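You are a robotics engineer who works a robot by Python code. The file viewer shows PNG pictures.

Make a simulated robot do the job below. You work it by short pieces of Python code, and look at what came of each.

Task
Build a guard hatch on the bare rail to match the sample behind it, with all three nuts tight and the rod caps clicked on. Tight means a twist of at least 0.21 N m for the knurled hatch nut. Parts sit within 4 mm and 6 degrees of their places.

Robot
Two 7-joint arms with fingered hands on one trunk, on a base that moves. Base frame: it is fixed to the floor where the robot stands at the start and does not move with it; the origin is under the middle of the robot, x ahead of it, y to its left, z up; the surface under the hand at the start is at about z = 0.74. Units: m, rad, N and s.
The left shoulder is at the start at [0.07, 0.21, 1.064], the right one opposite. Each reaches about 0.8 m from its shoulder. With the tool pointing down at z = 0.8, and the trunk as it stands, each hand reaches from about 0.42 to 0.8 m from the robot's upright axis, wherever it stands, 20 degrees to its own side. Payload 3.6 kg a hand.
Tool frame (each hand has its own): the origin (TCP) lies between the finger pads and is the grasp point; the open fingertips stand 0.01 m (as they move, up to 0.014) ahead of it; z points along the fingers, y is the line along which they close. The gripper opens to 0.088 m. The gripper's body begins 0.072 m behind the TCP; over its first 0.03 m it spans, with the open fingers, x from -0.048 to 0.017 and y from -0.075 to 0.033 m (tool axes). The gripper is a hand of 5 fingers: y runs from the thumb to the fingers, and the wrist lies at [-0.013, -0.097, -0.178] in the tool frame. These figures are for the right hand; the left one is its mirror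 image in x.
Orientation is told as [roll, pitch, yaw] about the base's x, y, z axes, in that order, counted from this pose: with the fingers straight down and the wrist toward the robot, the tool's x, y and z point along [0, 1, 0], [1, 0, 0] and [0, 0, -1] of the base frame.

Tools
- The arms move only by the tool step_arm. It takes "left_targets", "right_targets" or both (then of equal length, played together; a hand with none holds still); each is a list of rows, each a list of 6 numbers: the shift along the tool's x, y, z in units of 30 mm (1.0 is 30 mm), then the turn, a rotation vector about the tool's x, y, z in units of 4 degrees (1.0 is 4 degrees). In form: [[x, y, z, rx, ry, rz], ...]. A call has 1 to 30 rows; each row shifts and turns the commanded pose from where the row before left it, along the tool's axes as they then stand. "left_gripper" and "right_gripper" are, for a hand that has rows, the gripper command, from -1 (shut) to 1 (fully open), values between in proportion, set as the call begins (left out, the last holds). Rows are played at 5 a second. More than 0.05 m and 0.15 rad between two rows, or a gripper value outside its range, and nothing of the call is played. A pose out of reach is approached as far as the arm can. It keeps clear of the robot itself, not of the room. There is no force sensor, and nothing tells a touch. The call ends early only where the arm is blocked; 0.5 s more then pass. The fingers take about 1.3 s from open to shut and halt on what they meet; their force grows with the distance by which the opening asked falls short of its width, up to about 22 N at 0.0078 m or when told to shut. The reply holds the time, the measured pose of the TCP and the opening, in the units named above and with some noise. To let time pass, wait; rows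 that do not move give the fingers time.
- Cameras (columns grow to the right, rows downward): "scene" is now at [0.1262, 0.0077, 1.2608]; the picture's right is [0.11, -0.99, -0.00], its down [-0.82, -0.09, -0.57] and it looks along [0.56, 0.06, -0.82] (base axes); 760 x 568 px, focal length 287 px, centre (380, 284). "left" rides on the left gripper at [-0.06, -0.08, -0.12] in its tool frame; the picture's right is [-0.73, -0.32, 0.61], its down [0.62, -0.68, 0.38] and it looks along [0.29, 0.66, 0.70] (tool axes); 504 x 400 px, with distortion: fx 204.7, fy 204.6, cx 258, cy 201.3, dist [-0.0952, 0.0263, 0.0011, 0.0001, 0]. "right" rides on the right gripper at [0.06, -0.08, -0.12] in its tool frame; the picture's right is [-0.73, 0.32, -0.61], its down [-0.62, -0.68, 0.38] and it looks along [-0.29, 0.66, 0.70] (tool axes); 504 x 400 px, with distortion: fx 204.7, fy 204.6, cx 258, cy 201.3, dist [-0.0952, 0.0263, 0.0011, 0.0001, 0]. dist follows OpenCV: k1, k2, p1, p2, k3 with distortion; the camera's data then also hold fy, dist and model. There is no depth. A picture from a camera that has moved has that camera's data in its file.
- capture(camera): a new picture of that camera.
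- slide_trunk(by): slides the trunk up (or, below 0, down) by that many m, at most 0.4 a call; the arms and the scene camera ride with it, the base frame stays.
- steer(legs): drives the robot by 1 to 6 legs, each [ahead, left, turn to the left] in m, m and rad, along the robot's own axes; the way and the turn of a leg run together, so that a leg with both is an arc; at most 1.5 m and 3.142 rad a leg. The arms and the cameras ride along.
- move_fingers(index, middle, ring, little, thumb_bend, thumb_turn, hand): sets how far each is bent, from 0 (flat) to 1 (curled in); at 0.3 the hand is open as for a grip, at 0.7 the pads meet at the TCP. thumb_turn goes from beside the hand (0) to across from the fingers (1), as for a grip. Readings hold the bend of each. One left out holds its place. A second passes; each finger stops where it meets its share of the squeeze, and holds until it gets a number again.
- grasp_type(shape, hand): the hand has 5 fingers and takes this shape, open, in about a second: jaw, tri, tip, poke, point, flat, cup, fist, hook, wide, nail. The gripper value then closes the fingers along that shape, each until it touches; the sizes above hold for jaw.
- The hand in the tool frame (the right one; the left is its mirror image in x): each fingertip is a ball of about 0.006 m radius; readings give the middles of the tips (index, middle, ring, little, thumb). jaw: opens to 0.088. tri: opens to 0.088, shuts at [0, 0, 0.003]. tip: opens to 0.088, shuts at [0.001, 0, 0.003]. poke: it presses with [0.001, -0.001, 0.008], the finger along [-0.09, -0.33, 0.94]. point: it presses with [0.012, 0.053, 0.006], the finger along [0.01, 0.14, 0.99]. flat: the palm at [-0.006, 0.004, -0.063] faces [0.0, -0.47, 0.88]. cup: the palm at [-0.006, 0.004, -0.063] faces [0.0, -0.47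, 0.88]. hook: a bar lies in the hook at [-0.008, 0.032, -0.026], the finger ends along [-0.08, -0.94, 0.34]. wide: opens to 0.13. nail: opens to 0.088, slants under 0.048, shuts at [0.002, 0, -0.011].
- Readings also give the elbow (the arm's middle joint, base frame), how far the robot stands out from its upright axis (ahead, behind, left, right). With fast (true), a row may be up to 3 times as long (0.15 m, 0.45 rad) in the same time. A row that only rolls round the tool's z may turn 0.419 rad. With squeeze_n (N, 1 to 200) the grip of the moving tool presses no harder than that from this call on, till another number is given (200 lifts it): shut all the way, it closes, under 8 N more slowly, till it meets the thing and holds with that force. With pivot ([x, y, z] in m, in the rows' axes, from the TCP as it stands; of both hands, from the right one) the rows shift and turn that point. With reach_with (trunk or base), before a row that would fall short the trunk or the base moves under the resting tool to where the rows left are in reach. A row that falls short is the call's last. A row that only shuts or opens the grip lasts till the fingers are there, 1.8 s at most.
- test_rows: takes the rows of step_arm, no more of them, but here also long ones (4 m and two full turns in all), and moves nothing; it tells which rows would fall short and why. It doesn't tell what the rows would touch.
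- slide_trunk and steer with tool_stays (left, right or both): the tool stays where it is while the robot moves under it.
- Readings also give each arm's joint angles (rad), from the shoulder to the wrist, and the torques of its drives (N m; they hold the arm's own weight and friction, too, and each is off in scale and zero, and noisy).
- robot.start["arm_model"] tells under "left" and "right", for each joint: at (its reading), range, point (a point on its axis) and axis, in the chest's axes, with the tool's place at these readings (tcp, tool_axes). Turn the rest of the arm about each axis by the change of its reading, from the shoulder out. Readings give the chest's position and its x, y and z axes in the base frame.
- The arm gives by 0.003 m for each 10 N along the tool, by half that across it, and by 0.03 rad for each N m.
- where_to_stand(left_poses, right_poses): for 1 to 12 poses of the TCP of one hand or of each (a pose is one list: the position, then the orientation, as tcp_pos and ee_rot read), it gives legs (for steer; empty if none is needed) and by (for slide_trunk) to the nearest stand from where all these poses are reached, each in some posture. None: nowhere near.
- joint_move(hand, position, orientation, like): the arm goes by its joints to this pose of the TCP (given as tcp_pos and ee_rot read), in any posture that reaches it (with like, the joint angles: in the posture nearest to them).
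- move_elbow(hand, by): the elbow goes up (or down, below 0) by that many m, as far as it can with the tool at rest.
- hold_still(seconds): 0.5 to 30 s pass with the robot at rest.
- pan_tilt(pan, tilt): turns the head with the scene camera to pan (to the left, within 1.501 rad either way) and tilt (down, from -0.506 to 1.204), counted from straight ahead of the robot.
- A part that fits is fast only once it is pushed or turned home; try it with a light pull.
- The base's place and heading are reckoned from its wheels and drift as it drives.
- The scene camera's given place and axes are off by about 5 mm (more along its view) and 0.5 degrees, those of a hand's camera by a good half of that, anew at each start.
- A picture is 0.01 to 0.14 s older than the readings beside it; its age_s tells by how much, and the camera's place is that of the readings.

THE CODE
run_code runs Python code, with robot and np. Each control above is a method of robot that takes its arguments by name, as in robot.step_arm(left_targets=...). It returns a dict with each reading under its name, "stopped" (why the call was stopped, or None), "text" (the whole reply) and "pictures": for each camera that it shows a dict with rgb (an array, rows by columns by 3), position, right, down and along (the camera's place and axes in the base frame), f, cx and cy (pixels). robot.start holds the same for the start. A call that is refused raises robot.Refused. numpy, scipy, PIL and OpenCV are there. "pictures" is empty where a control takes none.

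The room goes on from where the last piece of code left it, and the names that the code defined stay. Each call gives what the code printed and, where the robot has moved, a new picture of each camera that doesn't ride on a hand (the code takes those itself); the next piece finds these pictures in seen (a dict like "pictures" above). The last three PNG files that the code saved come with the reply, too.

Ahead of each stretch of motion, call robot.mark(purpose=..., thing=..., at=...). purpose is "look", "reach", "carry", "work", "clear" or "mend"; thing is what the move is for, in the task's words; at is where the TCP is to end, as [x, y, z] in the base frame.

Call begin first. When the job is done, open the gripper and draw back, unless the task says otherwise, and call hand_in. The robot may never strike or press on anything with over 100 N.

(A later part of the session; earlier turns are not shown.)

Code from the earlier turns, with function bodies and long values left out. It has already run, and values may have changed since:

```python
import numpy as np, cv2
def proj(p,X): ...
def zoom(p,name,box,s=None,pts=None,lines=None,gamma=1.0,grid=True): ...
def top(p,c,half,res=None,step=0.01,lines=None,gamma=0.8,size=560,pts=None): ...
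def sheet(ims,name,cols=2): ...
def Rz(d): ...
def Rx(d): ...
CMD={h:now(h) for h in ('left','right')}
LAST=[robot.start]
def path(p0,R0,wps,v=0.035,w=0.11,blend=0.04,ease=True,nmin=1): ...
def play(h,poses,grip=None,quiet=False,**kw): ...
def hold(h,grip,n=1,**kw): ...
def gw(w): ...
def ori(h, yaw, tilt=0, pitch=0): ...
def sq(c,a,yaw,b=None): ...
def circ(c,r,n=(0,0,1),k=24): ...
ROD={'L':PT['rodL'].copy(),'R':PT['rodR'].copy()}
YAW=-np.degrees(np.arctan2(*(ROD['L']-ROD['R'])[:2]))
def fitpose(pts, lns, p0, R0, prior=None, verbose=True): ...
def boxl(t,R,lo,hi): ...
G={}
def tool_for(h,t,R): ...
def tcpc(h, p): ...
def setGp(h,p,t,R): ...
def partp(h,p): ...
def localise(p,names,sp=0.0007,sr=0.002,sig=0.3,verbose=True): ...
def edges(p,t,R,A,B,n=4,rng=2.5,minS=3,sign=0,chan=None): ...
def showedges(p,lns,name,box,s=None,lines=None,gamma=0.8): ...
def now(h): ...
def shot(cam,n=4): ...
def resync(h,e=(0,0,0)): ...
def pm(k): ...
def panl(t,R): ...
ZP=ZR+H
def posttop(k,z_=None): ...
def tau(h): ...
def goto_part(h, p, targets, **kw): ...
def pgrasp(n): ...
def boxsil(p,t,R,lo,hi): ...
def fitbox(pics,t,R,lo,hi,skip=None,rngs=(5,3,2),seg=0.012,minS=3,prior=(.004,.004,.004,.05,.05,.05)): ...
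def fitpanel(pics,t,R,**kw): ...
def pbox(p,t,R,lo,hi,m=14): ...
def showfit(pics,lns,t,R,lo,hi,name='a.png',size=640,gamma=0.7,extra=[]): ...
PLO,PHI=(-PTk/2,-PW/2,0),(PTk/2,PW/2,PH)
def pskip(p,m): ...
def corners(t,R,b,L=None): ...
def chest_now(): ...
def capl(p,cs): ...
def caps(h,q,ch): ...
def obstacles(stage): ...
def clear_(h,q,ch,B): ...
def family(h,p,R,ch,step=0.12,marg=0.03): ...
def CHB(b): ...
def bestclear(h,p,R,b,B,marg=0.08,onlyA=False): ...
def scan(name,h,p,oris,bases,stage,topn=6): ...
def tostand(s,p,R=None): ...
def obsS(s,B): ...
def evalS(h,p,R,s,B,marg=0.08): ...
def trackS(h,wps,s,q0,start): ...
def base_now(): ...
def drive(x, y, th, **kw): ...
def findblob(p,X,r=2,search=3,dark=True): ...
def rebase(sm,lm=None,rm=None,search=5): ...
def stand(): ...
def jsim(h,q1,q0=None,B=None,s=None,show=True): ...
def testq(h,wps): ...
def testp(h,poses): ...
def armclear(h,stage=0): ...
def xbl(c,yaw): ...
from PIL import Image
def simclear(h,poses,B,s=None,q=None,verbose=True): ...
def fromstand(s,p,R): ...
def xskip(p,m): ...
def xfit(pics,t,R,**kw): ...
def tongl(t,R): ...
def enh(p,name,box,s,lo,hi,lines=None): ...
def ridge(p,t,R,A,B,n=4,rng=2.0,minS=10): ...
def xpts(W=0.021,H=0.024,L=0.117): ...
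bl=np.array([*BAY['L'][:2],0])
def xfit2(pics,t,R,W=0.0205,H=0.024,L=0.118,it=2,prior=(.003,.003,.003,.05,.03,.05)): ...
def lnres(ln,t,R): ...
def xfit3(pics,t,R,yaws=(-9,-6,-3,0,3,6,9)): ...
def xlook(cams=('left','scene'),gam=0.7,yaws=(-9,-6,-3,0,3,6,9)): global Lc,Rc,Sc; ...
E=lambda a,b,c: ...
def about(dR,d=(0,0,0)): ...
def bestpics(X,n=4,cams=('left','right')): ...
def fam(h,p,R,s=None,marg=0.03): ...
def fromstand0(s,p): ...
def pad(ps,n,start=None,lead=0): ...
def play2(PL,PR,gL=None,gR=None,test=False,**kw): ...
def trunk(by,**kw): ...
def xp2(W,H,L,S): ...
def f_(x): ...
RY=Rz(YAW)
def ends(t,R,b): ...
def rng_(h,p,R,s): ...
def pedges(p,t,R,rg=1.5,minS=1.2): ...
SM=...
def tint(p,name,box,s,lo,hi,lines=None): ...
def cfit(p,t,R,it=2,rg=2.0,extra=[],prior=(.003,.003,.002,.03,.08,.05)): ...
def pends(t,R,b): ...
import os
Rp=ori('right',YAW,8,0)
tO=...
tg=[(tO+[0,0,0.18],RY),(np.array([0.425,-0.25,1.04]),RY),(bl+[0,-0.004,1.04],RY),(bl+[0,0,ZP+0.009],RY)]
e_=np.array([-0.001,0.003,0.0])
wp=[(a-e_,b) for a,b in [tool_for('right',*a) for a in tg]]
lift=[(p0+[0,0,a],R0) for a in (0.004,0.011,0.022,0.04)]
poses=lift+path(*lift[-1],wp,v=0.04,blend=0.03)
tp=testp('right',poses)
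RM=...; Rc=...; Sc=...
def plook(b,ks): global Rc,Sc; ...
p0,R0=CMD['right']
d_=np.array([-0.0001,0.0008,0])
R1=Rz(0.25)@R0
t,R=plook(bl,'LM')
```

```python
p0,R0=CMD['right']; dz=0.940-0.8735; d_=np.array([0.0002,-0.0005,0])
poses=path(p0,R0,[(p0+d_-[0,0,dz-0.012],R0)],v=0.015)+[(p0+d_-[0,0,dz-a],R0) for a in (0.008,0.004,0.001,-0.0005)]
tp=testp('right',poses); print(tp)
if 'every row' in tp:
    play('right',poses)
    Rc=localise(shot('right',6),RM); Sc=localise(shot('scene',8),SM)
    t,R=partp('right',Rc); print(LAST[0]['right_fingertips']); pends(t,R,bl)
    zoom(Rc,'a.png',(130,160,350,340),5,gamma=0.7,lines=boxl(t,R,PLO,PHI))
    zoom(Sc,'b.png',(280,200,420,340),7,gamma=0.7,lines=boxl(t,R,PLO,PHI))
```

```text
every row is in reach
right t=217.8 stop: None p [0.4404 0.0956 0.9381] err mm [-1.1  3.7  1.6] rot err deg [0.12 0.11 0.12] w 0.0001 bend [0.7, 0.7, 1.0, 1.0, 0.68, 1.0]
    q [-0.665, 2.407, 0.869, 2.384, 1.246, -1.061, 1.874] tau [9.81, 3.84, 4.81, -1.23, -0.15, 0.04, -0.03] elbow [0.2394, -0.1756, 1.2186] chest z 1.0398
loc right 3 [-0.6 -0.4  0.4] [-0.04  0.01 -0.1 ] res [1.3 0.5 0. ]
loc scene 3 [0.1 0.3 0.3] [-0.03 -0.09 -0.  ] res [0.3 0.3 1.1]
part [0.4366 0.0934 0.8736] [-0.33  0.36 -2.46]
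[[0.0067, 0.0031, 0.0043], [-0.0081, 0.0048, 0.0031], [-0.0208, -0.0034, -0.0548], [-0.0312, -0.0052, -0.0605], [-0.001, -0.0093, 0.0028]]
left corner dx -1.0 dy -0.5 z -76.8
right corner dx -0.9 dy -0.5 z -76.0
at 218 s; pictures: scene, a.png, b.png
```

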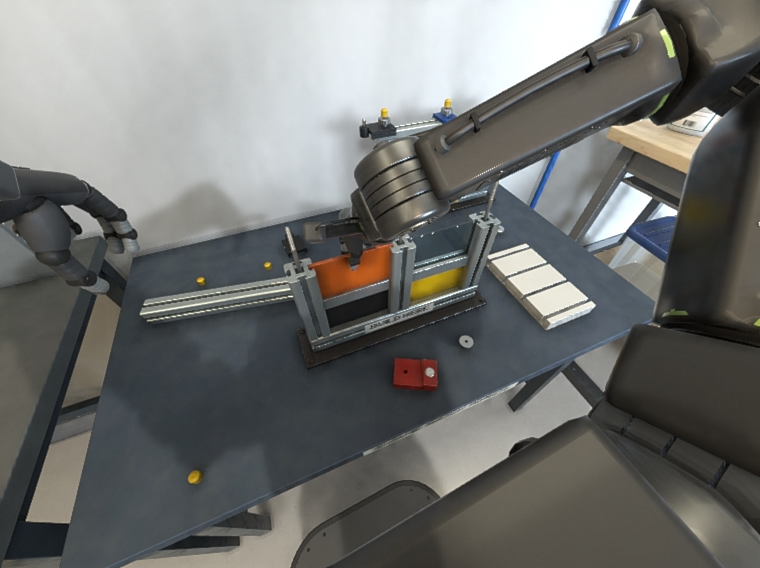

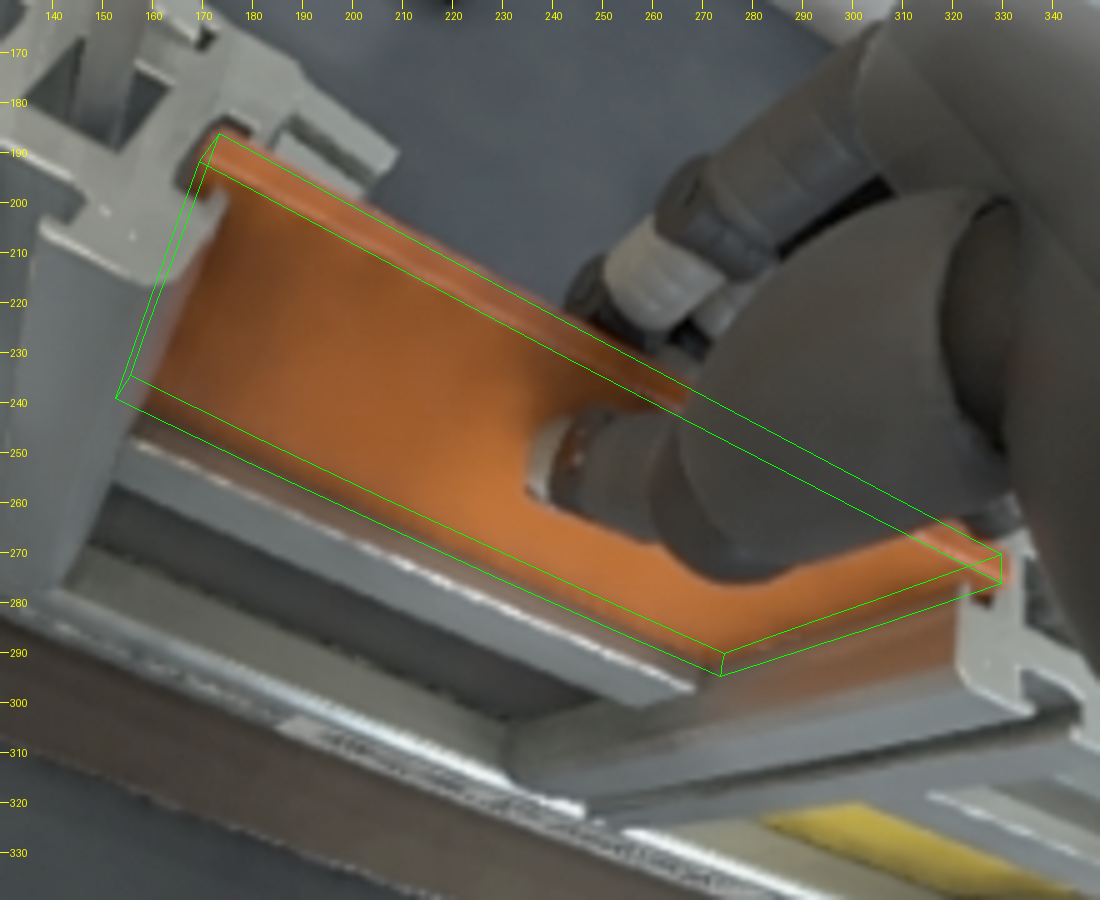

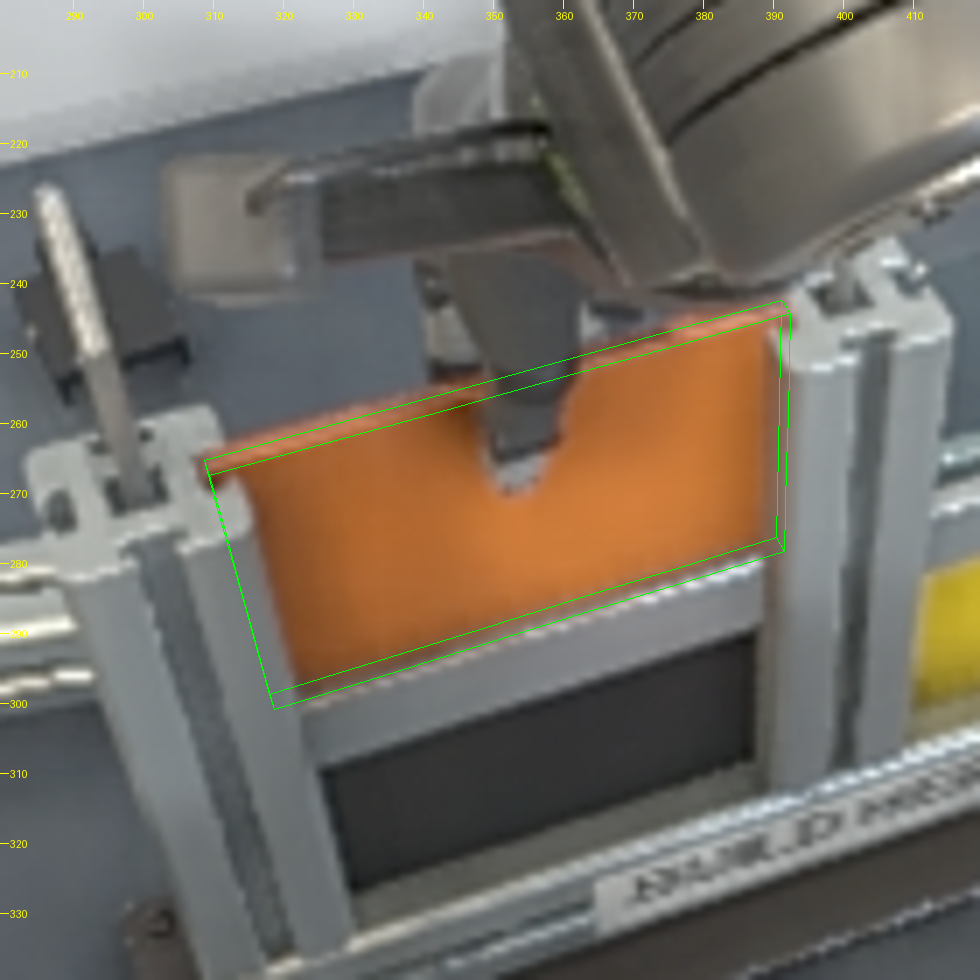

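```python
Lc=localise(shot('left',6),['black','blue','scrL','scrL2','red'])
Image.fromarray(Lc['rgb']).resize((1008,800),Image.LANCZOS).save('a.png')
TLO,THI=(-.02,-.18,0),(.02,.18,.04)
tT=np.array([0.614,0.305,0.741]); RT=Rz(-11)
for a in bestpics(tT+[0,0,0.04],6): print(a)
s=stand(); B1=obstacles(1)
cM=np.array([*ROD['M'][:2],0])
for st in [s,(0,0.15,0,s[3]),(0,0.09,0,s[3]),(0,0.02,0,s[3]),(0,0.09,0,0.05),(-0.06,0.22,0,0.05),(-0.06,0.15,0,0.05)]:
    print(np.round(st,2),[rng_('left',cM+[0,0,z_],ori('left',YAW+y_),st) for z_ in (1.07,0.972) for y_ in (0,-8)])
print('pick',rng_('left',tT+[0,0,0.0225],ori('left',-17),s))
sheet([top(p,tT+[0,0,0.04],(0.2,0.07),lines=[sq(tT+[0,0,0.04],0.04,-11,0.36)]+[circ(tT+RT@[0,y_,0.04],0.004) for y_ in (-.16,0,.16)],size=1300) for p in (Sc,Lc)],'b.png',1)
```

```text
loc left 3 [0.2 0.  0.2] [-0.   -0.07  0.02] res [0.  0.2 0.4]
(0.213, 100, 'left', [426.0, 282.0], [0.61, 0.32, 0.99])
(0.357, 80, 'right', [167.0, 70.0], [0.35, 0.15, 0.96])
(0.357, 82, 'right', [166.0, 70.0], [0.35, 0.15, 0.96])
(0.363, 79, 'right', [163.0, 75.0], [0.35, 0.15, 0.98])
(0.386, 30, 'left', [150.0, 246.0], [0.37, 0.21, 1.06])
(0.398, 21, 'left', [343.0, 208.0], [0.33, 0.37, 1.05])
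[-0.    0.22  0.13 -0.02] ['A - B 0.09', 'A - B 0.14', 'A - B 0.1', 'A - B 0.15']
[ 0.    0.15  0.   -0.02] ['A - B 0.28', 'A - B 0.32', 'A - B 0.28', 'A - B 0.33']
[ 0.    0.09  0.   -0.02] ['A - B 0.3', 'A - B 0.32', 'A - B 0.42', 'A - B 0.47']
[ 0.    0.02  0.   -0.02] ['A - B 0.3', 'A - B 0.32', 'A - B 0.41', 'A - B 0.41']
[0.   0.09 0.   0.05] ['A - B 0.39', 'A - B 0.43', 'A - B 0.39', 'A - B 0.44']
[-0.06  0.22  0.    0.05] ['A - B 0.09', 'A - B 0.14', 'A - B 0.1', 'A - B 0.15']
[-0.06  0.15  0.    0.05] ['A - B 0.27', 'A - B 0.32', 'A - B 0.27', 'A - B 0.34']
pick A - B 0.63
at 218 s; pictures: a.png, b.png
```

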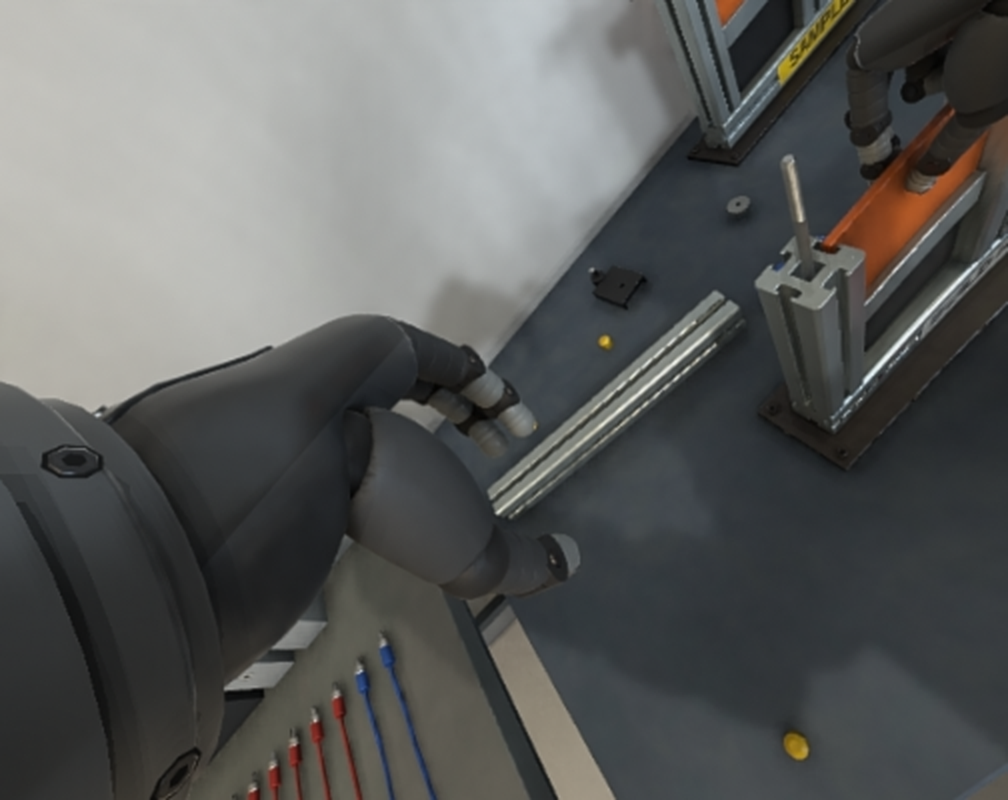

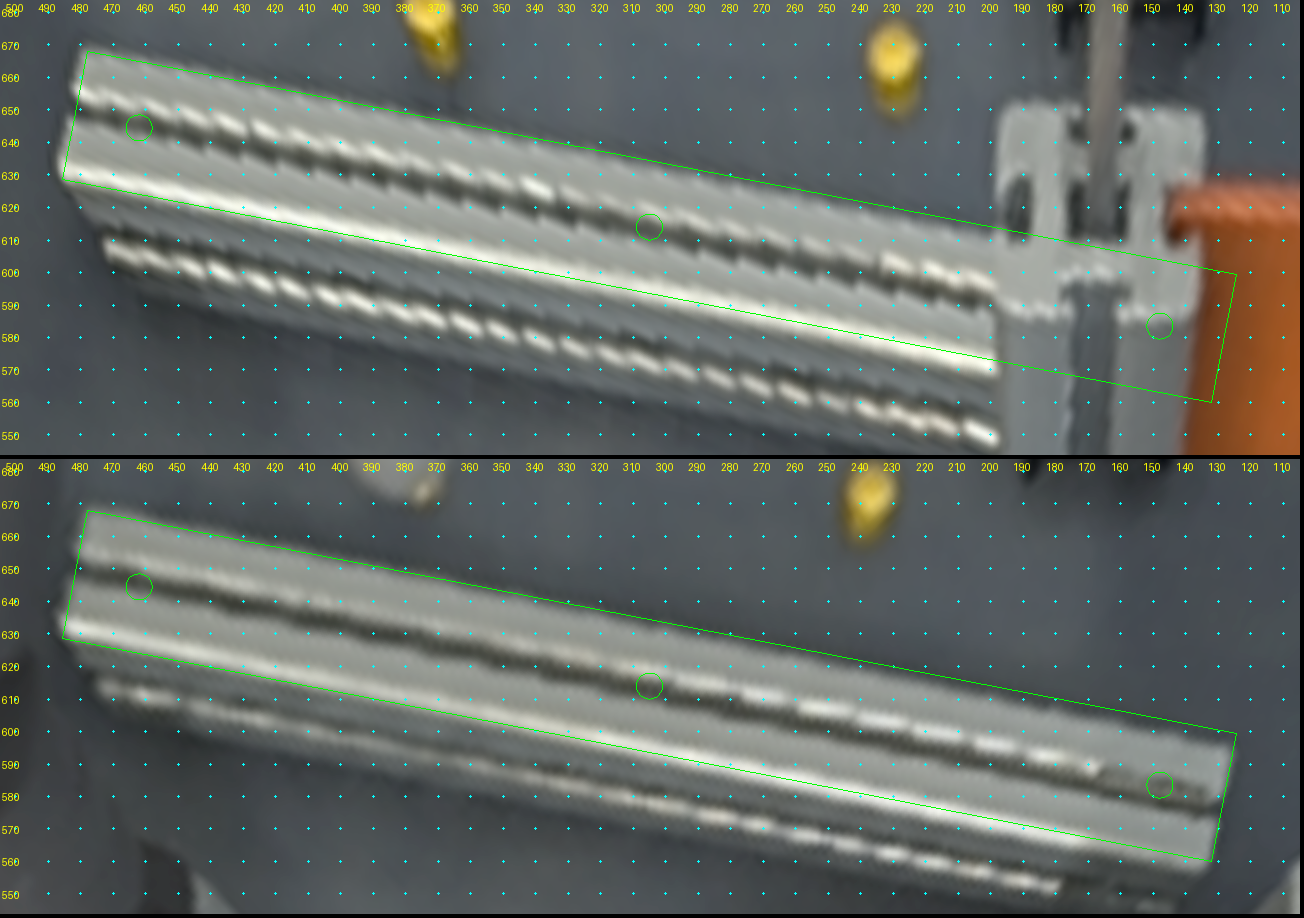

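```python
tT=np.array([0.6135,0.3058,0.741]); RT=Rz(-11.9)
Rg=ori('left',-11.9-4); gT=tT+[0,0,0.0222]-Rg@[0.005,-0.003,0]
eL=np.array([-0.005,0.003,-0.001])
p0,R0=CMD['right']; pu=p0+[0,0,0.002]
PR=[(pu,R0),(pu,R0)]+path(pu,R0,[(pu+[0,0,0.125],R0),(np.array([0.42,-0.23,1.07]),ori('right',0,8,0))],v=0.04,blend=0.03)
p1,R1=CMD['left']
PL=path(p1,R1,[(gT-eL+[0,0,0.11],Rg),(gT-eL,Rg)],v=0.03,blend=0.04)
q=simclear('left',PL,B1[:8]); q=simclear('right',PR,B1[:6])
n,tp=play2(PL,PR,test=True); print(n,tp)
if 'every row' in tp:
    robot.mark(purpose='reach',thing='top rail',at=[float(a) for a in gT])
    LAST[0]=robot.grasp_type(shape='jaw',hand='left')
    play2(PL,PR,gL=gw(0.064),gR=gw(0.04))
    Lc=localise(shot('left',6),['black','blue','nutA']); Sc=localise(shot('scene',6),SM)
    print(tcpc('left',Lc)[0]-gT, LAST[0]['left_fingertips'])
    zoom(Lc,'a.png',(0,0,504,400),2,gamma=0.7,lines=boxl(tT,RT,TLO,THI))
```

```text
[(0, 0.28, 164, 'palm/rodL'), (0, 0.34, 153, 'palm/rodL'), (0, 0.38, 142, 'cam/rodL'), (0, 0.42, 121, 'cam/rodL'), (0, 0.46, 102, 'cam/rodL'), (0, 0.48, 88, 'cam/rodL'), (0, 0.49, 80, 'cam/rodL'), (0, 0.5, 80, 'cam/rodL'), (0, 0.51, 81, 'cam/postL'), (0, 0.51, 73, 'cam/postL'), (0, 0.51, 68, 'cam/postL'), (0, 0.52, 68, 'cam/postL'), (0, 0.53, 68, 'cam/postL'), (0, 0.55, 68, 'cam/postL')] 
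 q [ 1.65  0.46 -2.02  1.48  1.08 -0.75  1.07]
[(0, 0.14, 17, 'palm/rodM'), (0, 0.14, 17, 'palm/rodM'), (0, 0.16, 18, 'palm/rodM'), (0, 0.19, 33, 'palm/rodM'), (0, 0.19, 63, 'palm/rodM'), (0, 0.22, 80, 'palm/rodM'), (0, 0.25, 78, 'palm/rodM'), (0, 0.24, 82, 'palm/rodM'), (0, 0.22, 98, 'palm/rodM'), (0, 0.18, 90, 'palm/rodR'), (0, 0.14, 81, 'palm/rodR'), (0, 0.1, 84, 'palm/rodR'), (0, 0.06, 98, 'palm/rodR'), (0, 0.08, 115, 'palm/rodR'), (0, 0.14, 124, 'palm/rodR')] 
 q [ 0.5   1.87 -0.09  1.75  1.95 -1.27  0.21]
15 every row is in reach
left t=222.3 stop: None p [0.6137 0.2978 0.7633] err mm [-6.3  0.7 -0.9] rot err deg [-0.09 -0.07  0.29] w 0.0648 bend [0.41, 0.41, 0.41, 0.41, 0.4, 0.99]
    q [1.752, 0.44, -2.162, 1.532, 1.091, -0.672, 1.182] tau [15.42, -0.03, 5.66, -1.76, -0.23, 0.12, 0.1] elbow [0.358, 0.5383, 1.0796] chest z 1.04
right t=222.3 stop: None p [ 0.4188 -0.2289  1.0707] err mm [-1.2  1.1  0.7] rot err deg [ 0.24 -0.01 -0.02] w 0.0391 bend [0.52, 0.52, 0.95, 0.96, 0.53, 1.0]
    q [0.517, 1.944, -0.157, 1.78, 2.014, -1.203, 0.19] tau [4.76, 13.51, 8.86, -1.17, -0.07, 0.75, 0.12] elbow [0.0487, -0.2786, 1.1483] chest z 1.04
loc scene 4 [0.1 0.2 0.2] [-0.03 -0.05  0.03] res [0.2 0.2 0.1 1.2]
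[-0.0013 -0.0023  0.0001] [[-0.0053, 0.038, 0.0041], [0.0086, 0.038, 0.0035], [0.0228, 0.0387, 0.0], [0.0363, 0.04, -0.0118], [0.0005, -0.0389, 0.0027]]
at 222 s; pictures: scene, a.png
```

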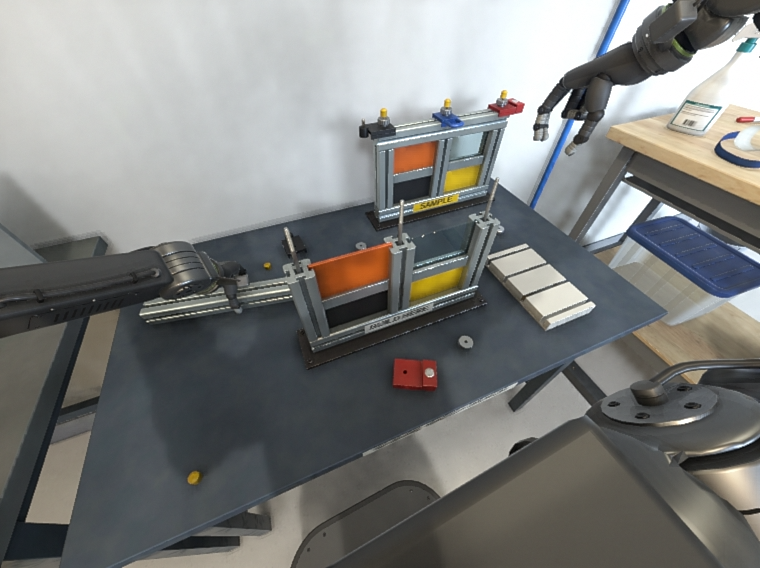

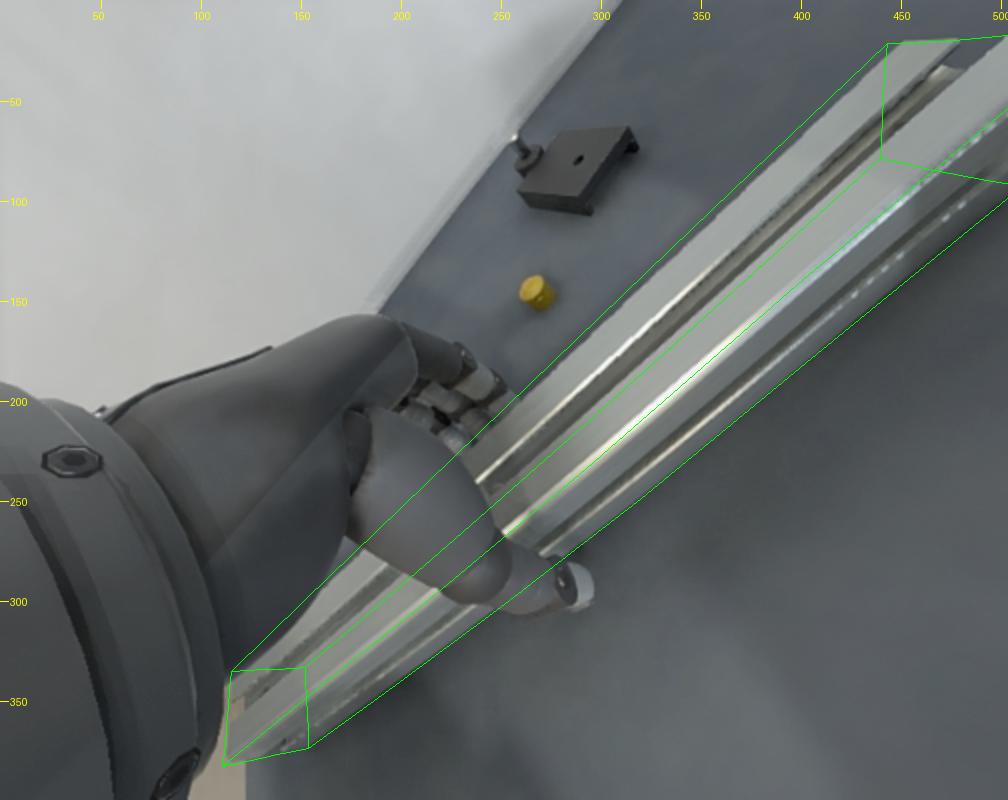

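```python
r=hold('left',-1,squeeze_n=200); print(r['left_fingertips'])
robot.mark(purpose='carry',thing='top rail',at=[0.437,0.008,0.972])
p0,R0=CMD['left']
r=play('left',[(p0+[0,0,a],R0) for a in (0.004,0.012,0.022,0.03)]); print(r['left_fingertips'])
Lc=localise(shot('left',6),['black','blue','nutA']); Sc=localise(shot('scene',6),SM)
t0=tT+[0,0,0.027]
zoom(Lc,'a.png',(0,0,504,400),2,gamma=0.7,lines=boxl(t0,RT,TLO,THI)); zoom(Sc,'b.png',(110,230,330,340),6,gamma=0.7,lines=boxl(t0,RT,TLO,THI))
```

```text
left t=224.4 stop: None p [0.6138 0.2988 0.7639] err mm [-6.2  1.7 -0.3] rot err deg [-0.13  0.1   0.03] w 0.0294 bend [0.56, 0.56, 0.57, 0.6, 0.55, 1.0]
    q [1.754, 0.438, -2.162, 1.532, 1.096, -0.672, 1.175] tau [15.47, -0.35, 5.7, -2.21, -0.03, 0.26, 0.21] elbow [0.358, 0.5383, 1.0796] chest z 1.04
[[-0.0044, 0.0223, 0.0038], [0.0096, 0.0205, 0.0035], [0.0237, 0.021, -0.0003], [0.0359, 0.0205, -0.0102], [-0.0002, -0.0247, 0.0027]]
left t=225.8 stop: None p [0.6142 0.2984 0.7919] err mm [-5.8  1.2 -2.3] rot err deg [-0.15  0.01  0.23] w 0.0283 bend [0.56, 0.56, 0.58, 0.61, 0.55, 1.0]
    q [1.808, 0.459, -2.136, 1.562, 1.164, -0.71, 1.124] tau [17.72, -0.42, 7.82, -3.21, -0.39, 0.46, -0.01] elbow [0.3522, 0.5466, 1.095] chest z 1.0404
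[[-0.0044, 0.0223, 0.0038], [0.0091, 0.0207, 0.004], [0.0236, 0.0201, 0.0006], [0.0363, 0.0187, -0.0095], [-0.0028, -0.0252, 0.0026]]
loc left 1 [0.7 0.2 0.9] [-0.02 -0.14  0.05] res [0.2]
loc scene 4 [0.3 0.2 0.2] [-0.02 -0.06  0.01] res [0.3 0.3 0.2 1.1]
at 226 s; pictures: scene, a.png, b.png
```

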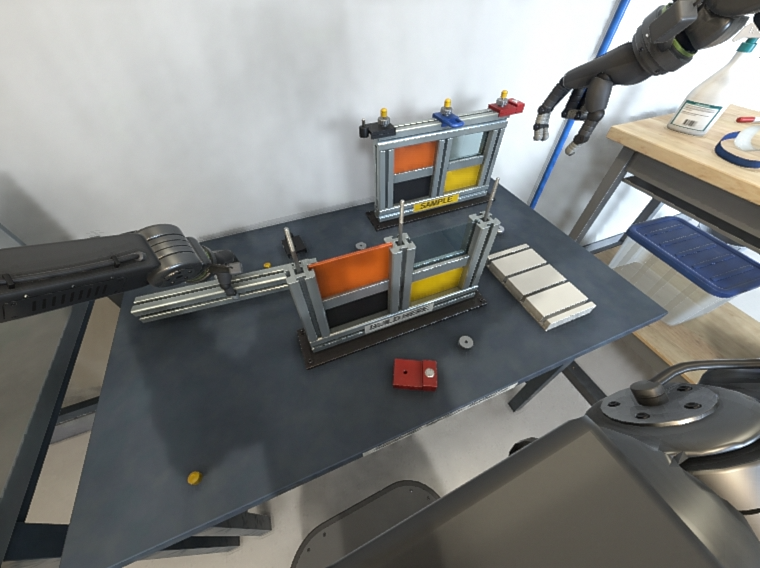

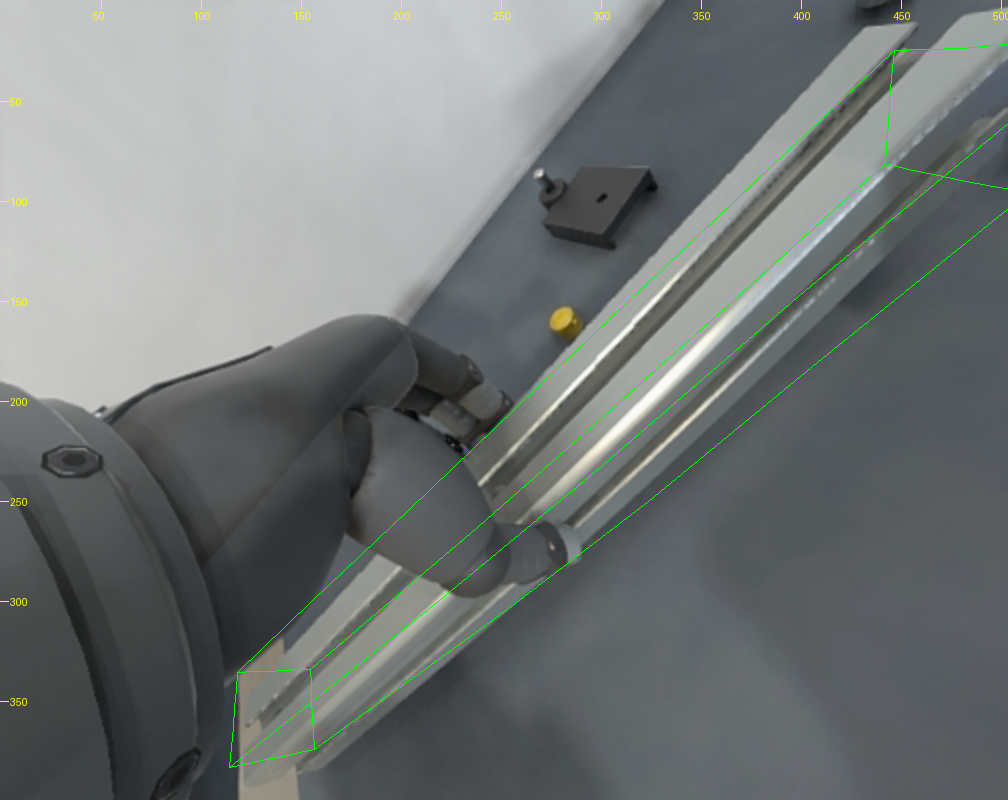

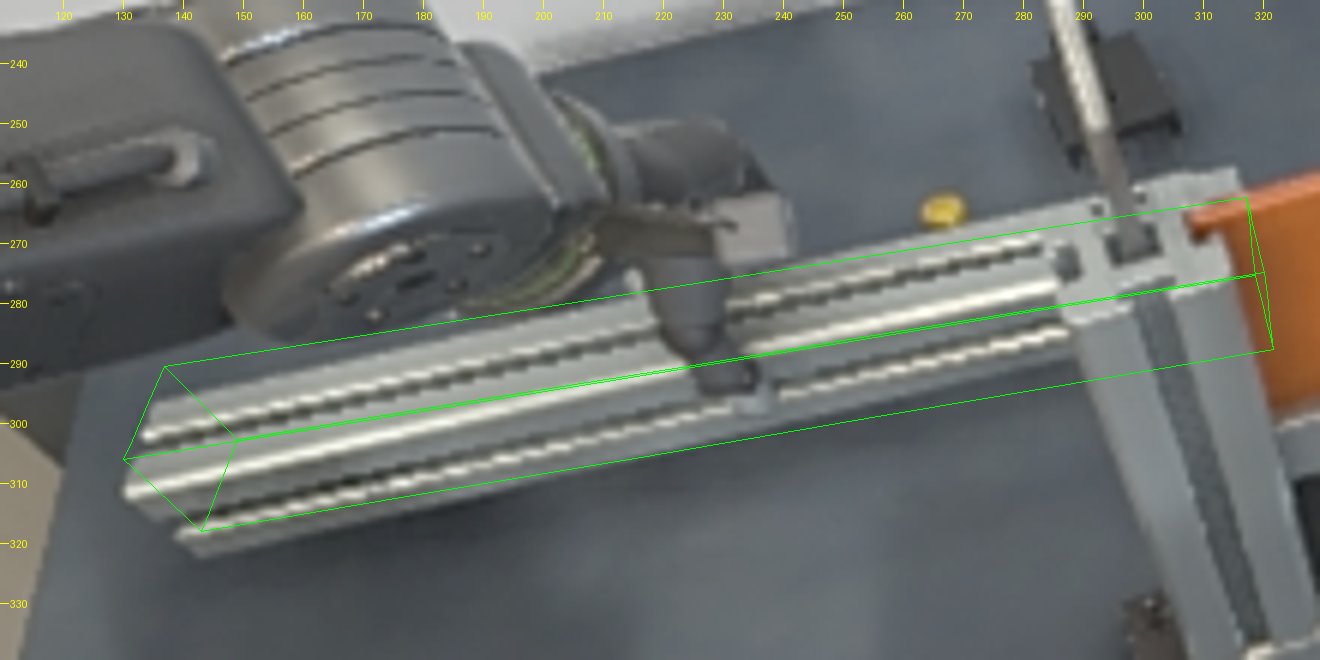

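```python
def rsil(p,t,R,rr=0.003):
    o=R.T@(p['position']-t); out=[]
    C=[np.array([sx*(0.02-rr),0.02+sz*(0.02-rr)]) for sx in (-1,1) for sz in (-1,1)]; oc=np.array([o[0],o[2]]); d0=np.array([0,0.02])-oc; d0/=np.linalg.norm(d0)
    for sg in (-1,1):
        best=None
        for c in C:
            d=c-oc; L=np.linalg.norm(d); a=np.arctan2(d0[0]*d[1]-d0[1]*d[0],d0@d)+sg*np.arcsin(rr/L)
            if best is None or sg*a>sg*best[0]: best=(a,c)
        a,c=best; u=np.array([[np.cos(a),-np.sin(a)],[np.sin(a),np.cos(a)]])@d0; out.append(c+sg*rr*np.array([-u[1],u[0]]))
    return out
def inpic(p,X,m=6):
    q=proj(p,X)[0]; return m<q[0]<p['rgb'].shape[1]-m and m<q[1]<p['rgb'].shape[0]-m and (np.array(X)-p['position'])@p['along']>0.02
def rfit(pics,t,R,rngs=(6,3,2),skip=None,prior=(.006,.006,.006,.08,.08,.1),verbose=True):
    for k,rg in enumerate(rngs):
        ln=[]
        for p in pics:
            o=R.T@(p['position']-t); segs=[(a,a+0.03) for a in np.arange(-0.175,0.16,0.032)]
            for y0,y1 in segs:
                ym=(y0+y1)/2
                if p['cam']=='left' and -0.03<ym<0.10: continue
                if p['cam']!='left' and -0.03<ym<0.05: continue
                for i,(x,z_) in enumerate(rsil(p,t,R)):
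                    if inpic(p,t+R@[x,ym,z_]) and not (skip and skip(p,ym,x,z_)): ln+=edges(p,t,R,(x,y0,z_),(x,y1,z_),1,rng=rg,minS=3)
                if k>0:
                    for x,z_,kind in ((-0.004,0.04,'e'),(-0.0198,0.0158,'r')):
                        if inpic(p,t+R@[x,y0,z_],14) and inpic(p,t+R@[x,y1,z_],14) and not (skip and skip(p,ym,x,z_)):
                            ln+=edges(p,t,R,(x,y0,z_),(x,y1,z_),1,rng=min(rg,2),minS=8) if kind=='e' else ridge(p,t,R,(x,y0,z_),(x,y1,z_),1,rng=min(rg,2),minS=8)
            for sg in (-1,1):
                if sg*o[1]>0.18: continue
                for A,B in (((-0.016,0.04),(-0.006,0.04)),((0.006,0.04),(0.016,0.04)),((-0.02,0.026),(-0.02,0.036)),((-0.02,0.004),(-0.02,0.014))):
                    a=(A[0],sg*0.18,A[1]); b=(B[0],sg*0.18,B[1])
                    if inpic(p,t+R@np.array(a)) and inpic(p,t+R@np.array(b)) and not (skip and skip(p,sg*0.18,*A)): ln+=edges(p,t,R,a,b,1,rng=rg,minS=4)
        t,R=fitpose([],ln,t,R,prior=prior,verbose=verbose and k==len(rngs)-1)
    return t,R,ln
def rshow(pics,ln,t,R,name='a.png',extra=[]):
    ims=[]
    for p in pics:
        b=np.array(pbox(p,t,R,TLO,THI)); b=[max(b[0],0),max(b[1],0),min(b[2],p['rgb'].shape[1]),min(b[3],p['rgb'].shape[0])]
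        s_=max(1,int(1300/max(b[2]-b[0],1.6*(b[3]-b[1]))))
        ims.append(showedges(p,ln,'tmp.png',b,s_,boxl(t,R,TLO,THI)+extra,0.7).copy())
    os.remove('tmp.png'); sheet(ims,name,1)
P=[(Lc,(0.018,-0.18,0.04),(431,13)),(Lc,(-0.004,-0.18,0.04),(480,8)),(Sc,(-0.019,0.18,0.039),(130,311.5)),(Sc,(-0.019,0.18,0.001),(143,322.5)),(Sc,(0.004,0.18,0.04),(132.5,302))]
t,R=fitpose(P,[],t0,Rz(-7),prior=(.005,.005,.003,.05,.05,.1))
t,R,ln=rfit([Lc,Sc],t,R,skip=lambda p,y,x,z_:p['cam']=='scene' and (y<-0.11 or (x>0 and 0<y<0.12)))
rshow([Lc,Sc],ln,t,R); setGp('left',Lc,t,R); print(G['left'])
```

```text
pose [0.6132 0.3055 0.7709] rpy [-1.59 -1.54 -8.48] sd [0.7 1.6 0.5] [0.65 0.81 0.67] 
 res [ 0.   0.1 -0.  -0.1 -0.1  0.2  0.1 -0.2  0.1  0.  -0.  -0.   0.4 -0.2 -0.2 -0.1]
pose [0.6141 0.3039 0.7696] rpy [-1.49 -1.96 -8.42] sd [0.2 0.7 0.3] [0.17 0.35 0.11] 
 res [-0.1 -0.   0.1 -0.1 -0.3  0.   0.2 -0.  -0.3  0.   0.3 -0.  -0.4 -0.   0.3  0.  -0.6 -0.1  0.4  0.1 -0.7 -0.3  0.1  0.1  0.4 -0.2 -0.4  0.5  0.3  0.3  0.3
  0.2  0.1  0.3  0.1  0.   0.2  0.1  0.1 -0.1  0.  -0.1 -0.2  0.  -0.1 -0.2 -0.1 -0.4 -0.2  0.3 -0.5  0.   0.  -0.  -0.   0.  -0. ]
(array([ 0.0049, -0.0025,  0.0234]), array([[ 0.1252,  0.9919,  0.0192],
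       [ 0.9916, -0.1245, -0.0343],
       [-0.0316,  0.0233, -0.9992]]))
at 226 s; pictures: a.png
```

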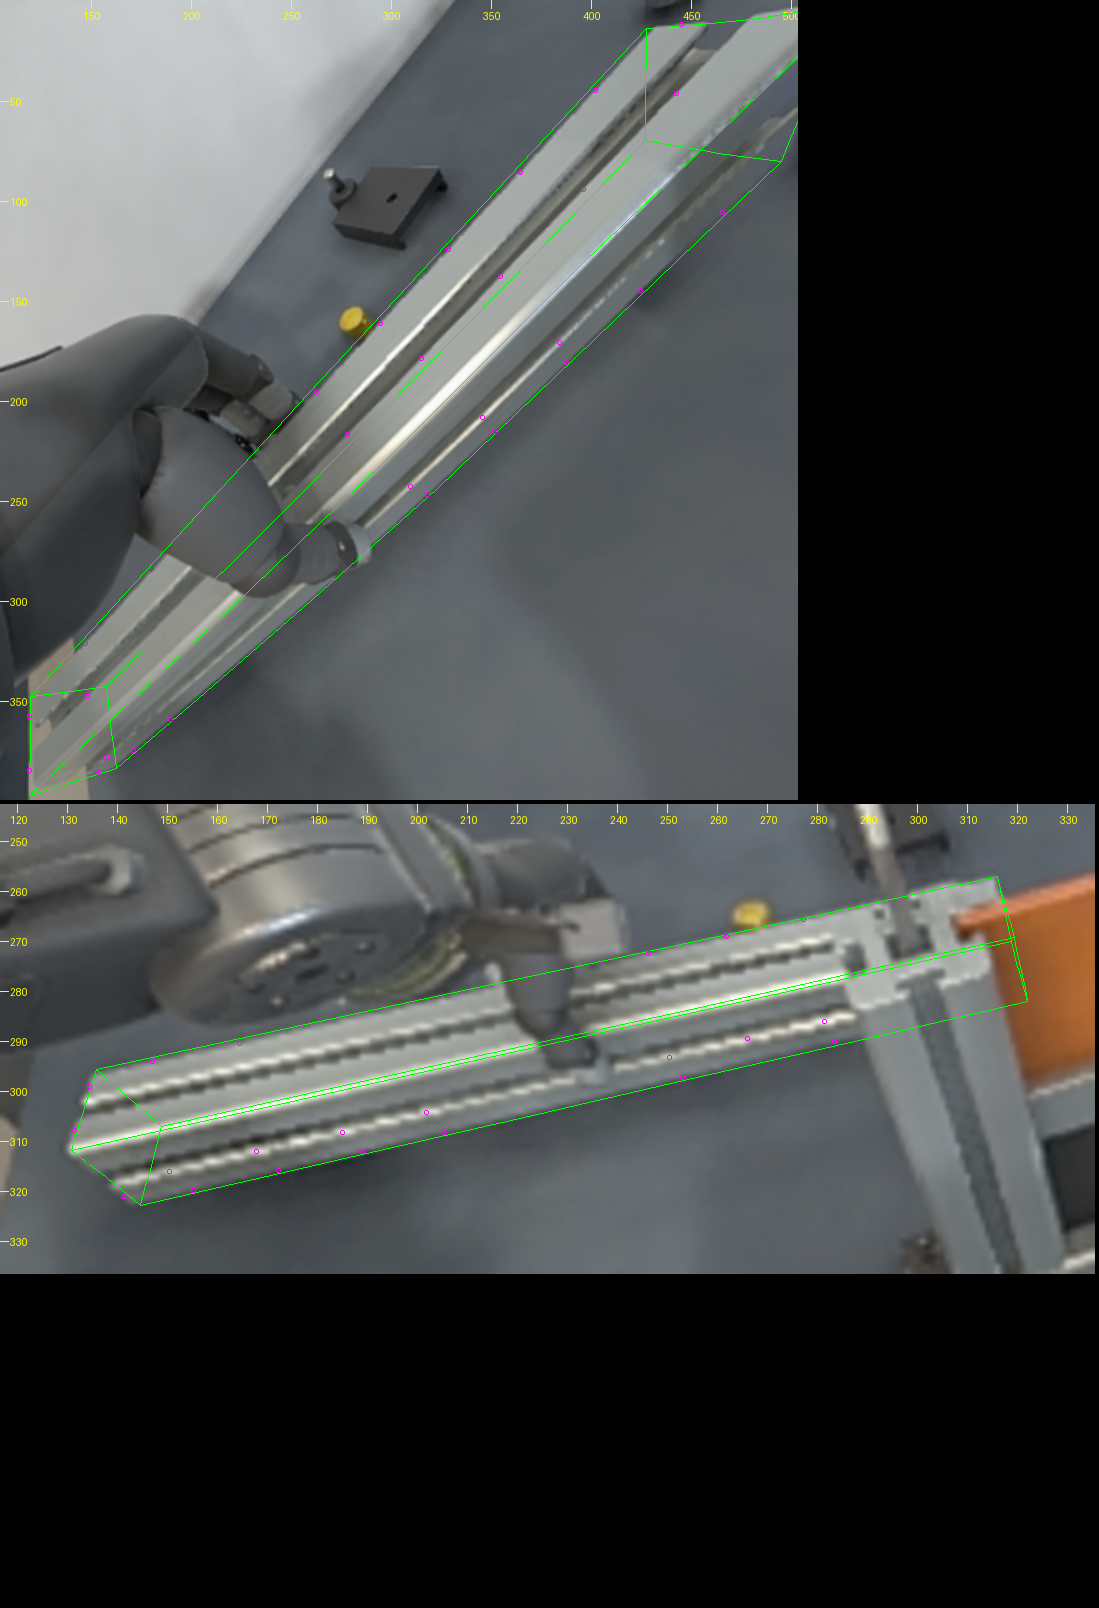

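```python
S4=(0.0,0.10,0.0,s[3]); s=stand()
hv=fromstand(s,*tostand(S4,*tool_for('left',cM+[0,0,1.05],RY)))
wp=[tool_for('left',[0.575,0.26,0.97],Rz(-6)),tool_for('left',[0.51,0.19,1.052],RY),hv]
eL=np.array([-0.006,0.003,-0.003])
poses=path(*CMD['left'],[(a-eL,b) for a,b in wp],v=0.028,blend=0.05)
q=simclear('left',poses,B1[:8]); tp=testp('left',poses); print(len(poses),tp)
if 'every row' in tp:
    r=play('left',poses); print(r['left_fingertips'])
    if not r['stopped'] and r['left_width']>0.02:
        drive(0,0.10,0)
        LAST[0]=robot.pan_tilt(pan=-0.2,tilt=0.8)
        SM=['nutC','red','nutB','scrR']; RM=['nutC','nutB','nutA','scrR']; LM=['red','nutA','black']
        pics=rebase(SM,LM,RM,search=4)
        Image.fromarray(pics[1]['rgb']).resize((1008,800),Image.LANCZOS).save('a.png'); Image.fromarray(pics[2]['rgb']).resize((1008,800),Image.LANCZOS).save('b.png')
        print(LAST[0]['left_fingertips'])
```

```text
[(0, 0.49, 64, 'cam/postL'), (0, 0.54, 57, 'cam/postL'), (0, 0.53, 57, 'cam/postL'), (0, 0.47, 64, 'cam/rodL'), (0, 0.43, 58, 'cam/rodL'), (0, 0.39, 60, 'cam/rodL'), (0, 0.35, 70, 'cam/rodL'), (0, 0.32, 83, 'cam/rodL'), (0, 0.3, 97, 'cam/rodL'), (0, 0.29, 112, 'cam/rodL'), (0, 0.27, 114, 'palm/rodL'), (0, 0.26, 113, 'palm/rodL'), (0, 0.26, 109, 'palm/rodL'), (0, 0.27, 103, 'palm/rodL'), (0, 0.28, 97, 'palm/rodL'), (0, 0.28, 96, 'palm/rodL'), (0, 0.28, 96, 'palm/rodL')] 
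 q [ 2.57  0.05 -1.96  1.62  1.98 -1.13  1.26]
17 every row is in reach
left t=230.4 stop: None p [0.4367 0.1284 1.0763] err mm [-5.9  1.5  0.1] rot err deg [ 0.01 -0.12 -0.08] w 0.0275 bend [0.56, 0.56, 0.57, 0.6, 0.55, 1.0]
    q [2.508, 0.103, -1.864, 1.663, 1.894, -1.213, 1.316] tau [11.95, 5.16, 4.94, -5.83, -0.71, 0.13, 0.08] elbow [0.2594, 0.4342, 1.2835] chest z 1.0393
[[-0.0062, 0.0212, 0.0034], [0.0103, 0.0218, 0.0036], [0.0236, 0.0201, 0.0006], [0.0359, 0.0191, -0.0101], [-0.0001, -0.0261, 0.0026]]
t 232.4 stop None base [ 0.0042  0.0998 -0.0404] stands out [0.491, 0.267, 0.275, 0.568]
left [0.4424 0.0076 1.0758] [ 1.09  1.92 -9.8 ]
right [ 0.4198 -0.3485  1.0684] [ 8.17 -0.04 -0.06]
odo corr [-0.2  0. ] -0.18 [('nutC', 0.2), ('red', 0.1), ('nutB', 0.2), ('scrR', 1.1), ('red', 0.3), ('nutA', 71.2), ('black', 71.0), ('nutB', 0.6), ('nutA', 0.1), ('scrR', 0.4)]
base [ 0.0043  0.1012 -0.2187]
[[-0.005, 0.0209, 0.0034], [0.0092, 0.0215, 0.0027], [0.0236, 0.0201, 0.0006], [0.0344, 0.0179, -0.0099], [-0.0003, -0.0258, 0.0023]]
at 234 s; pictures: scene, c.png, a.png, b.png
```

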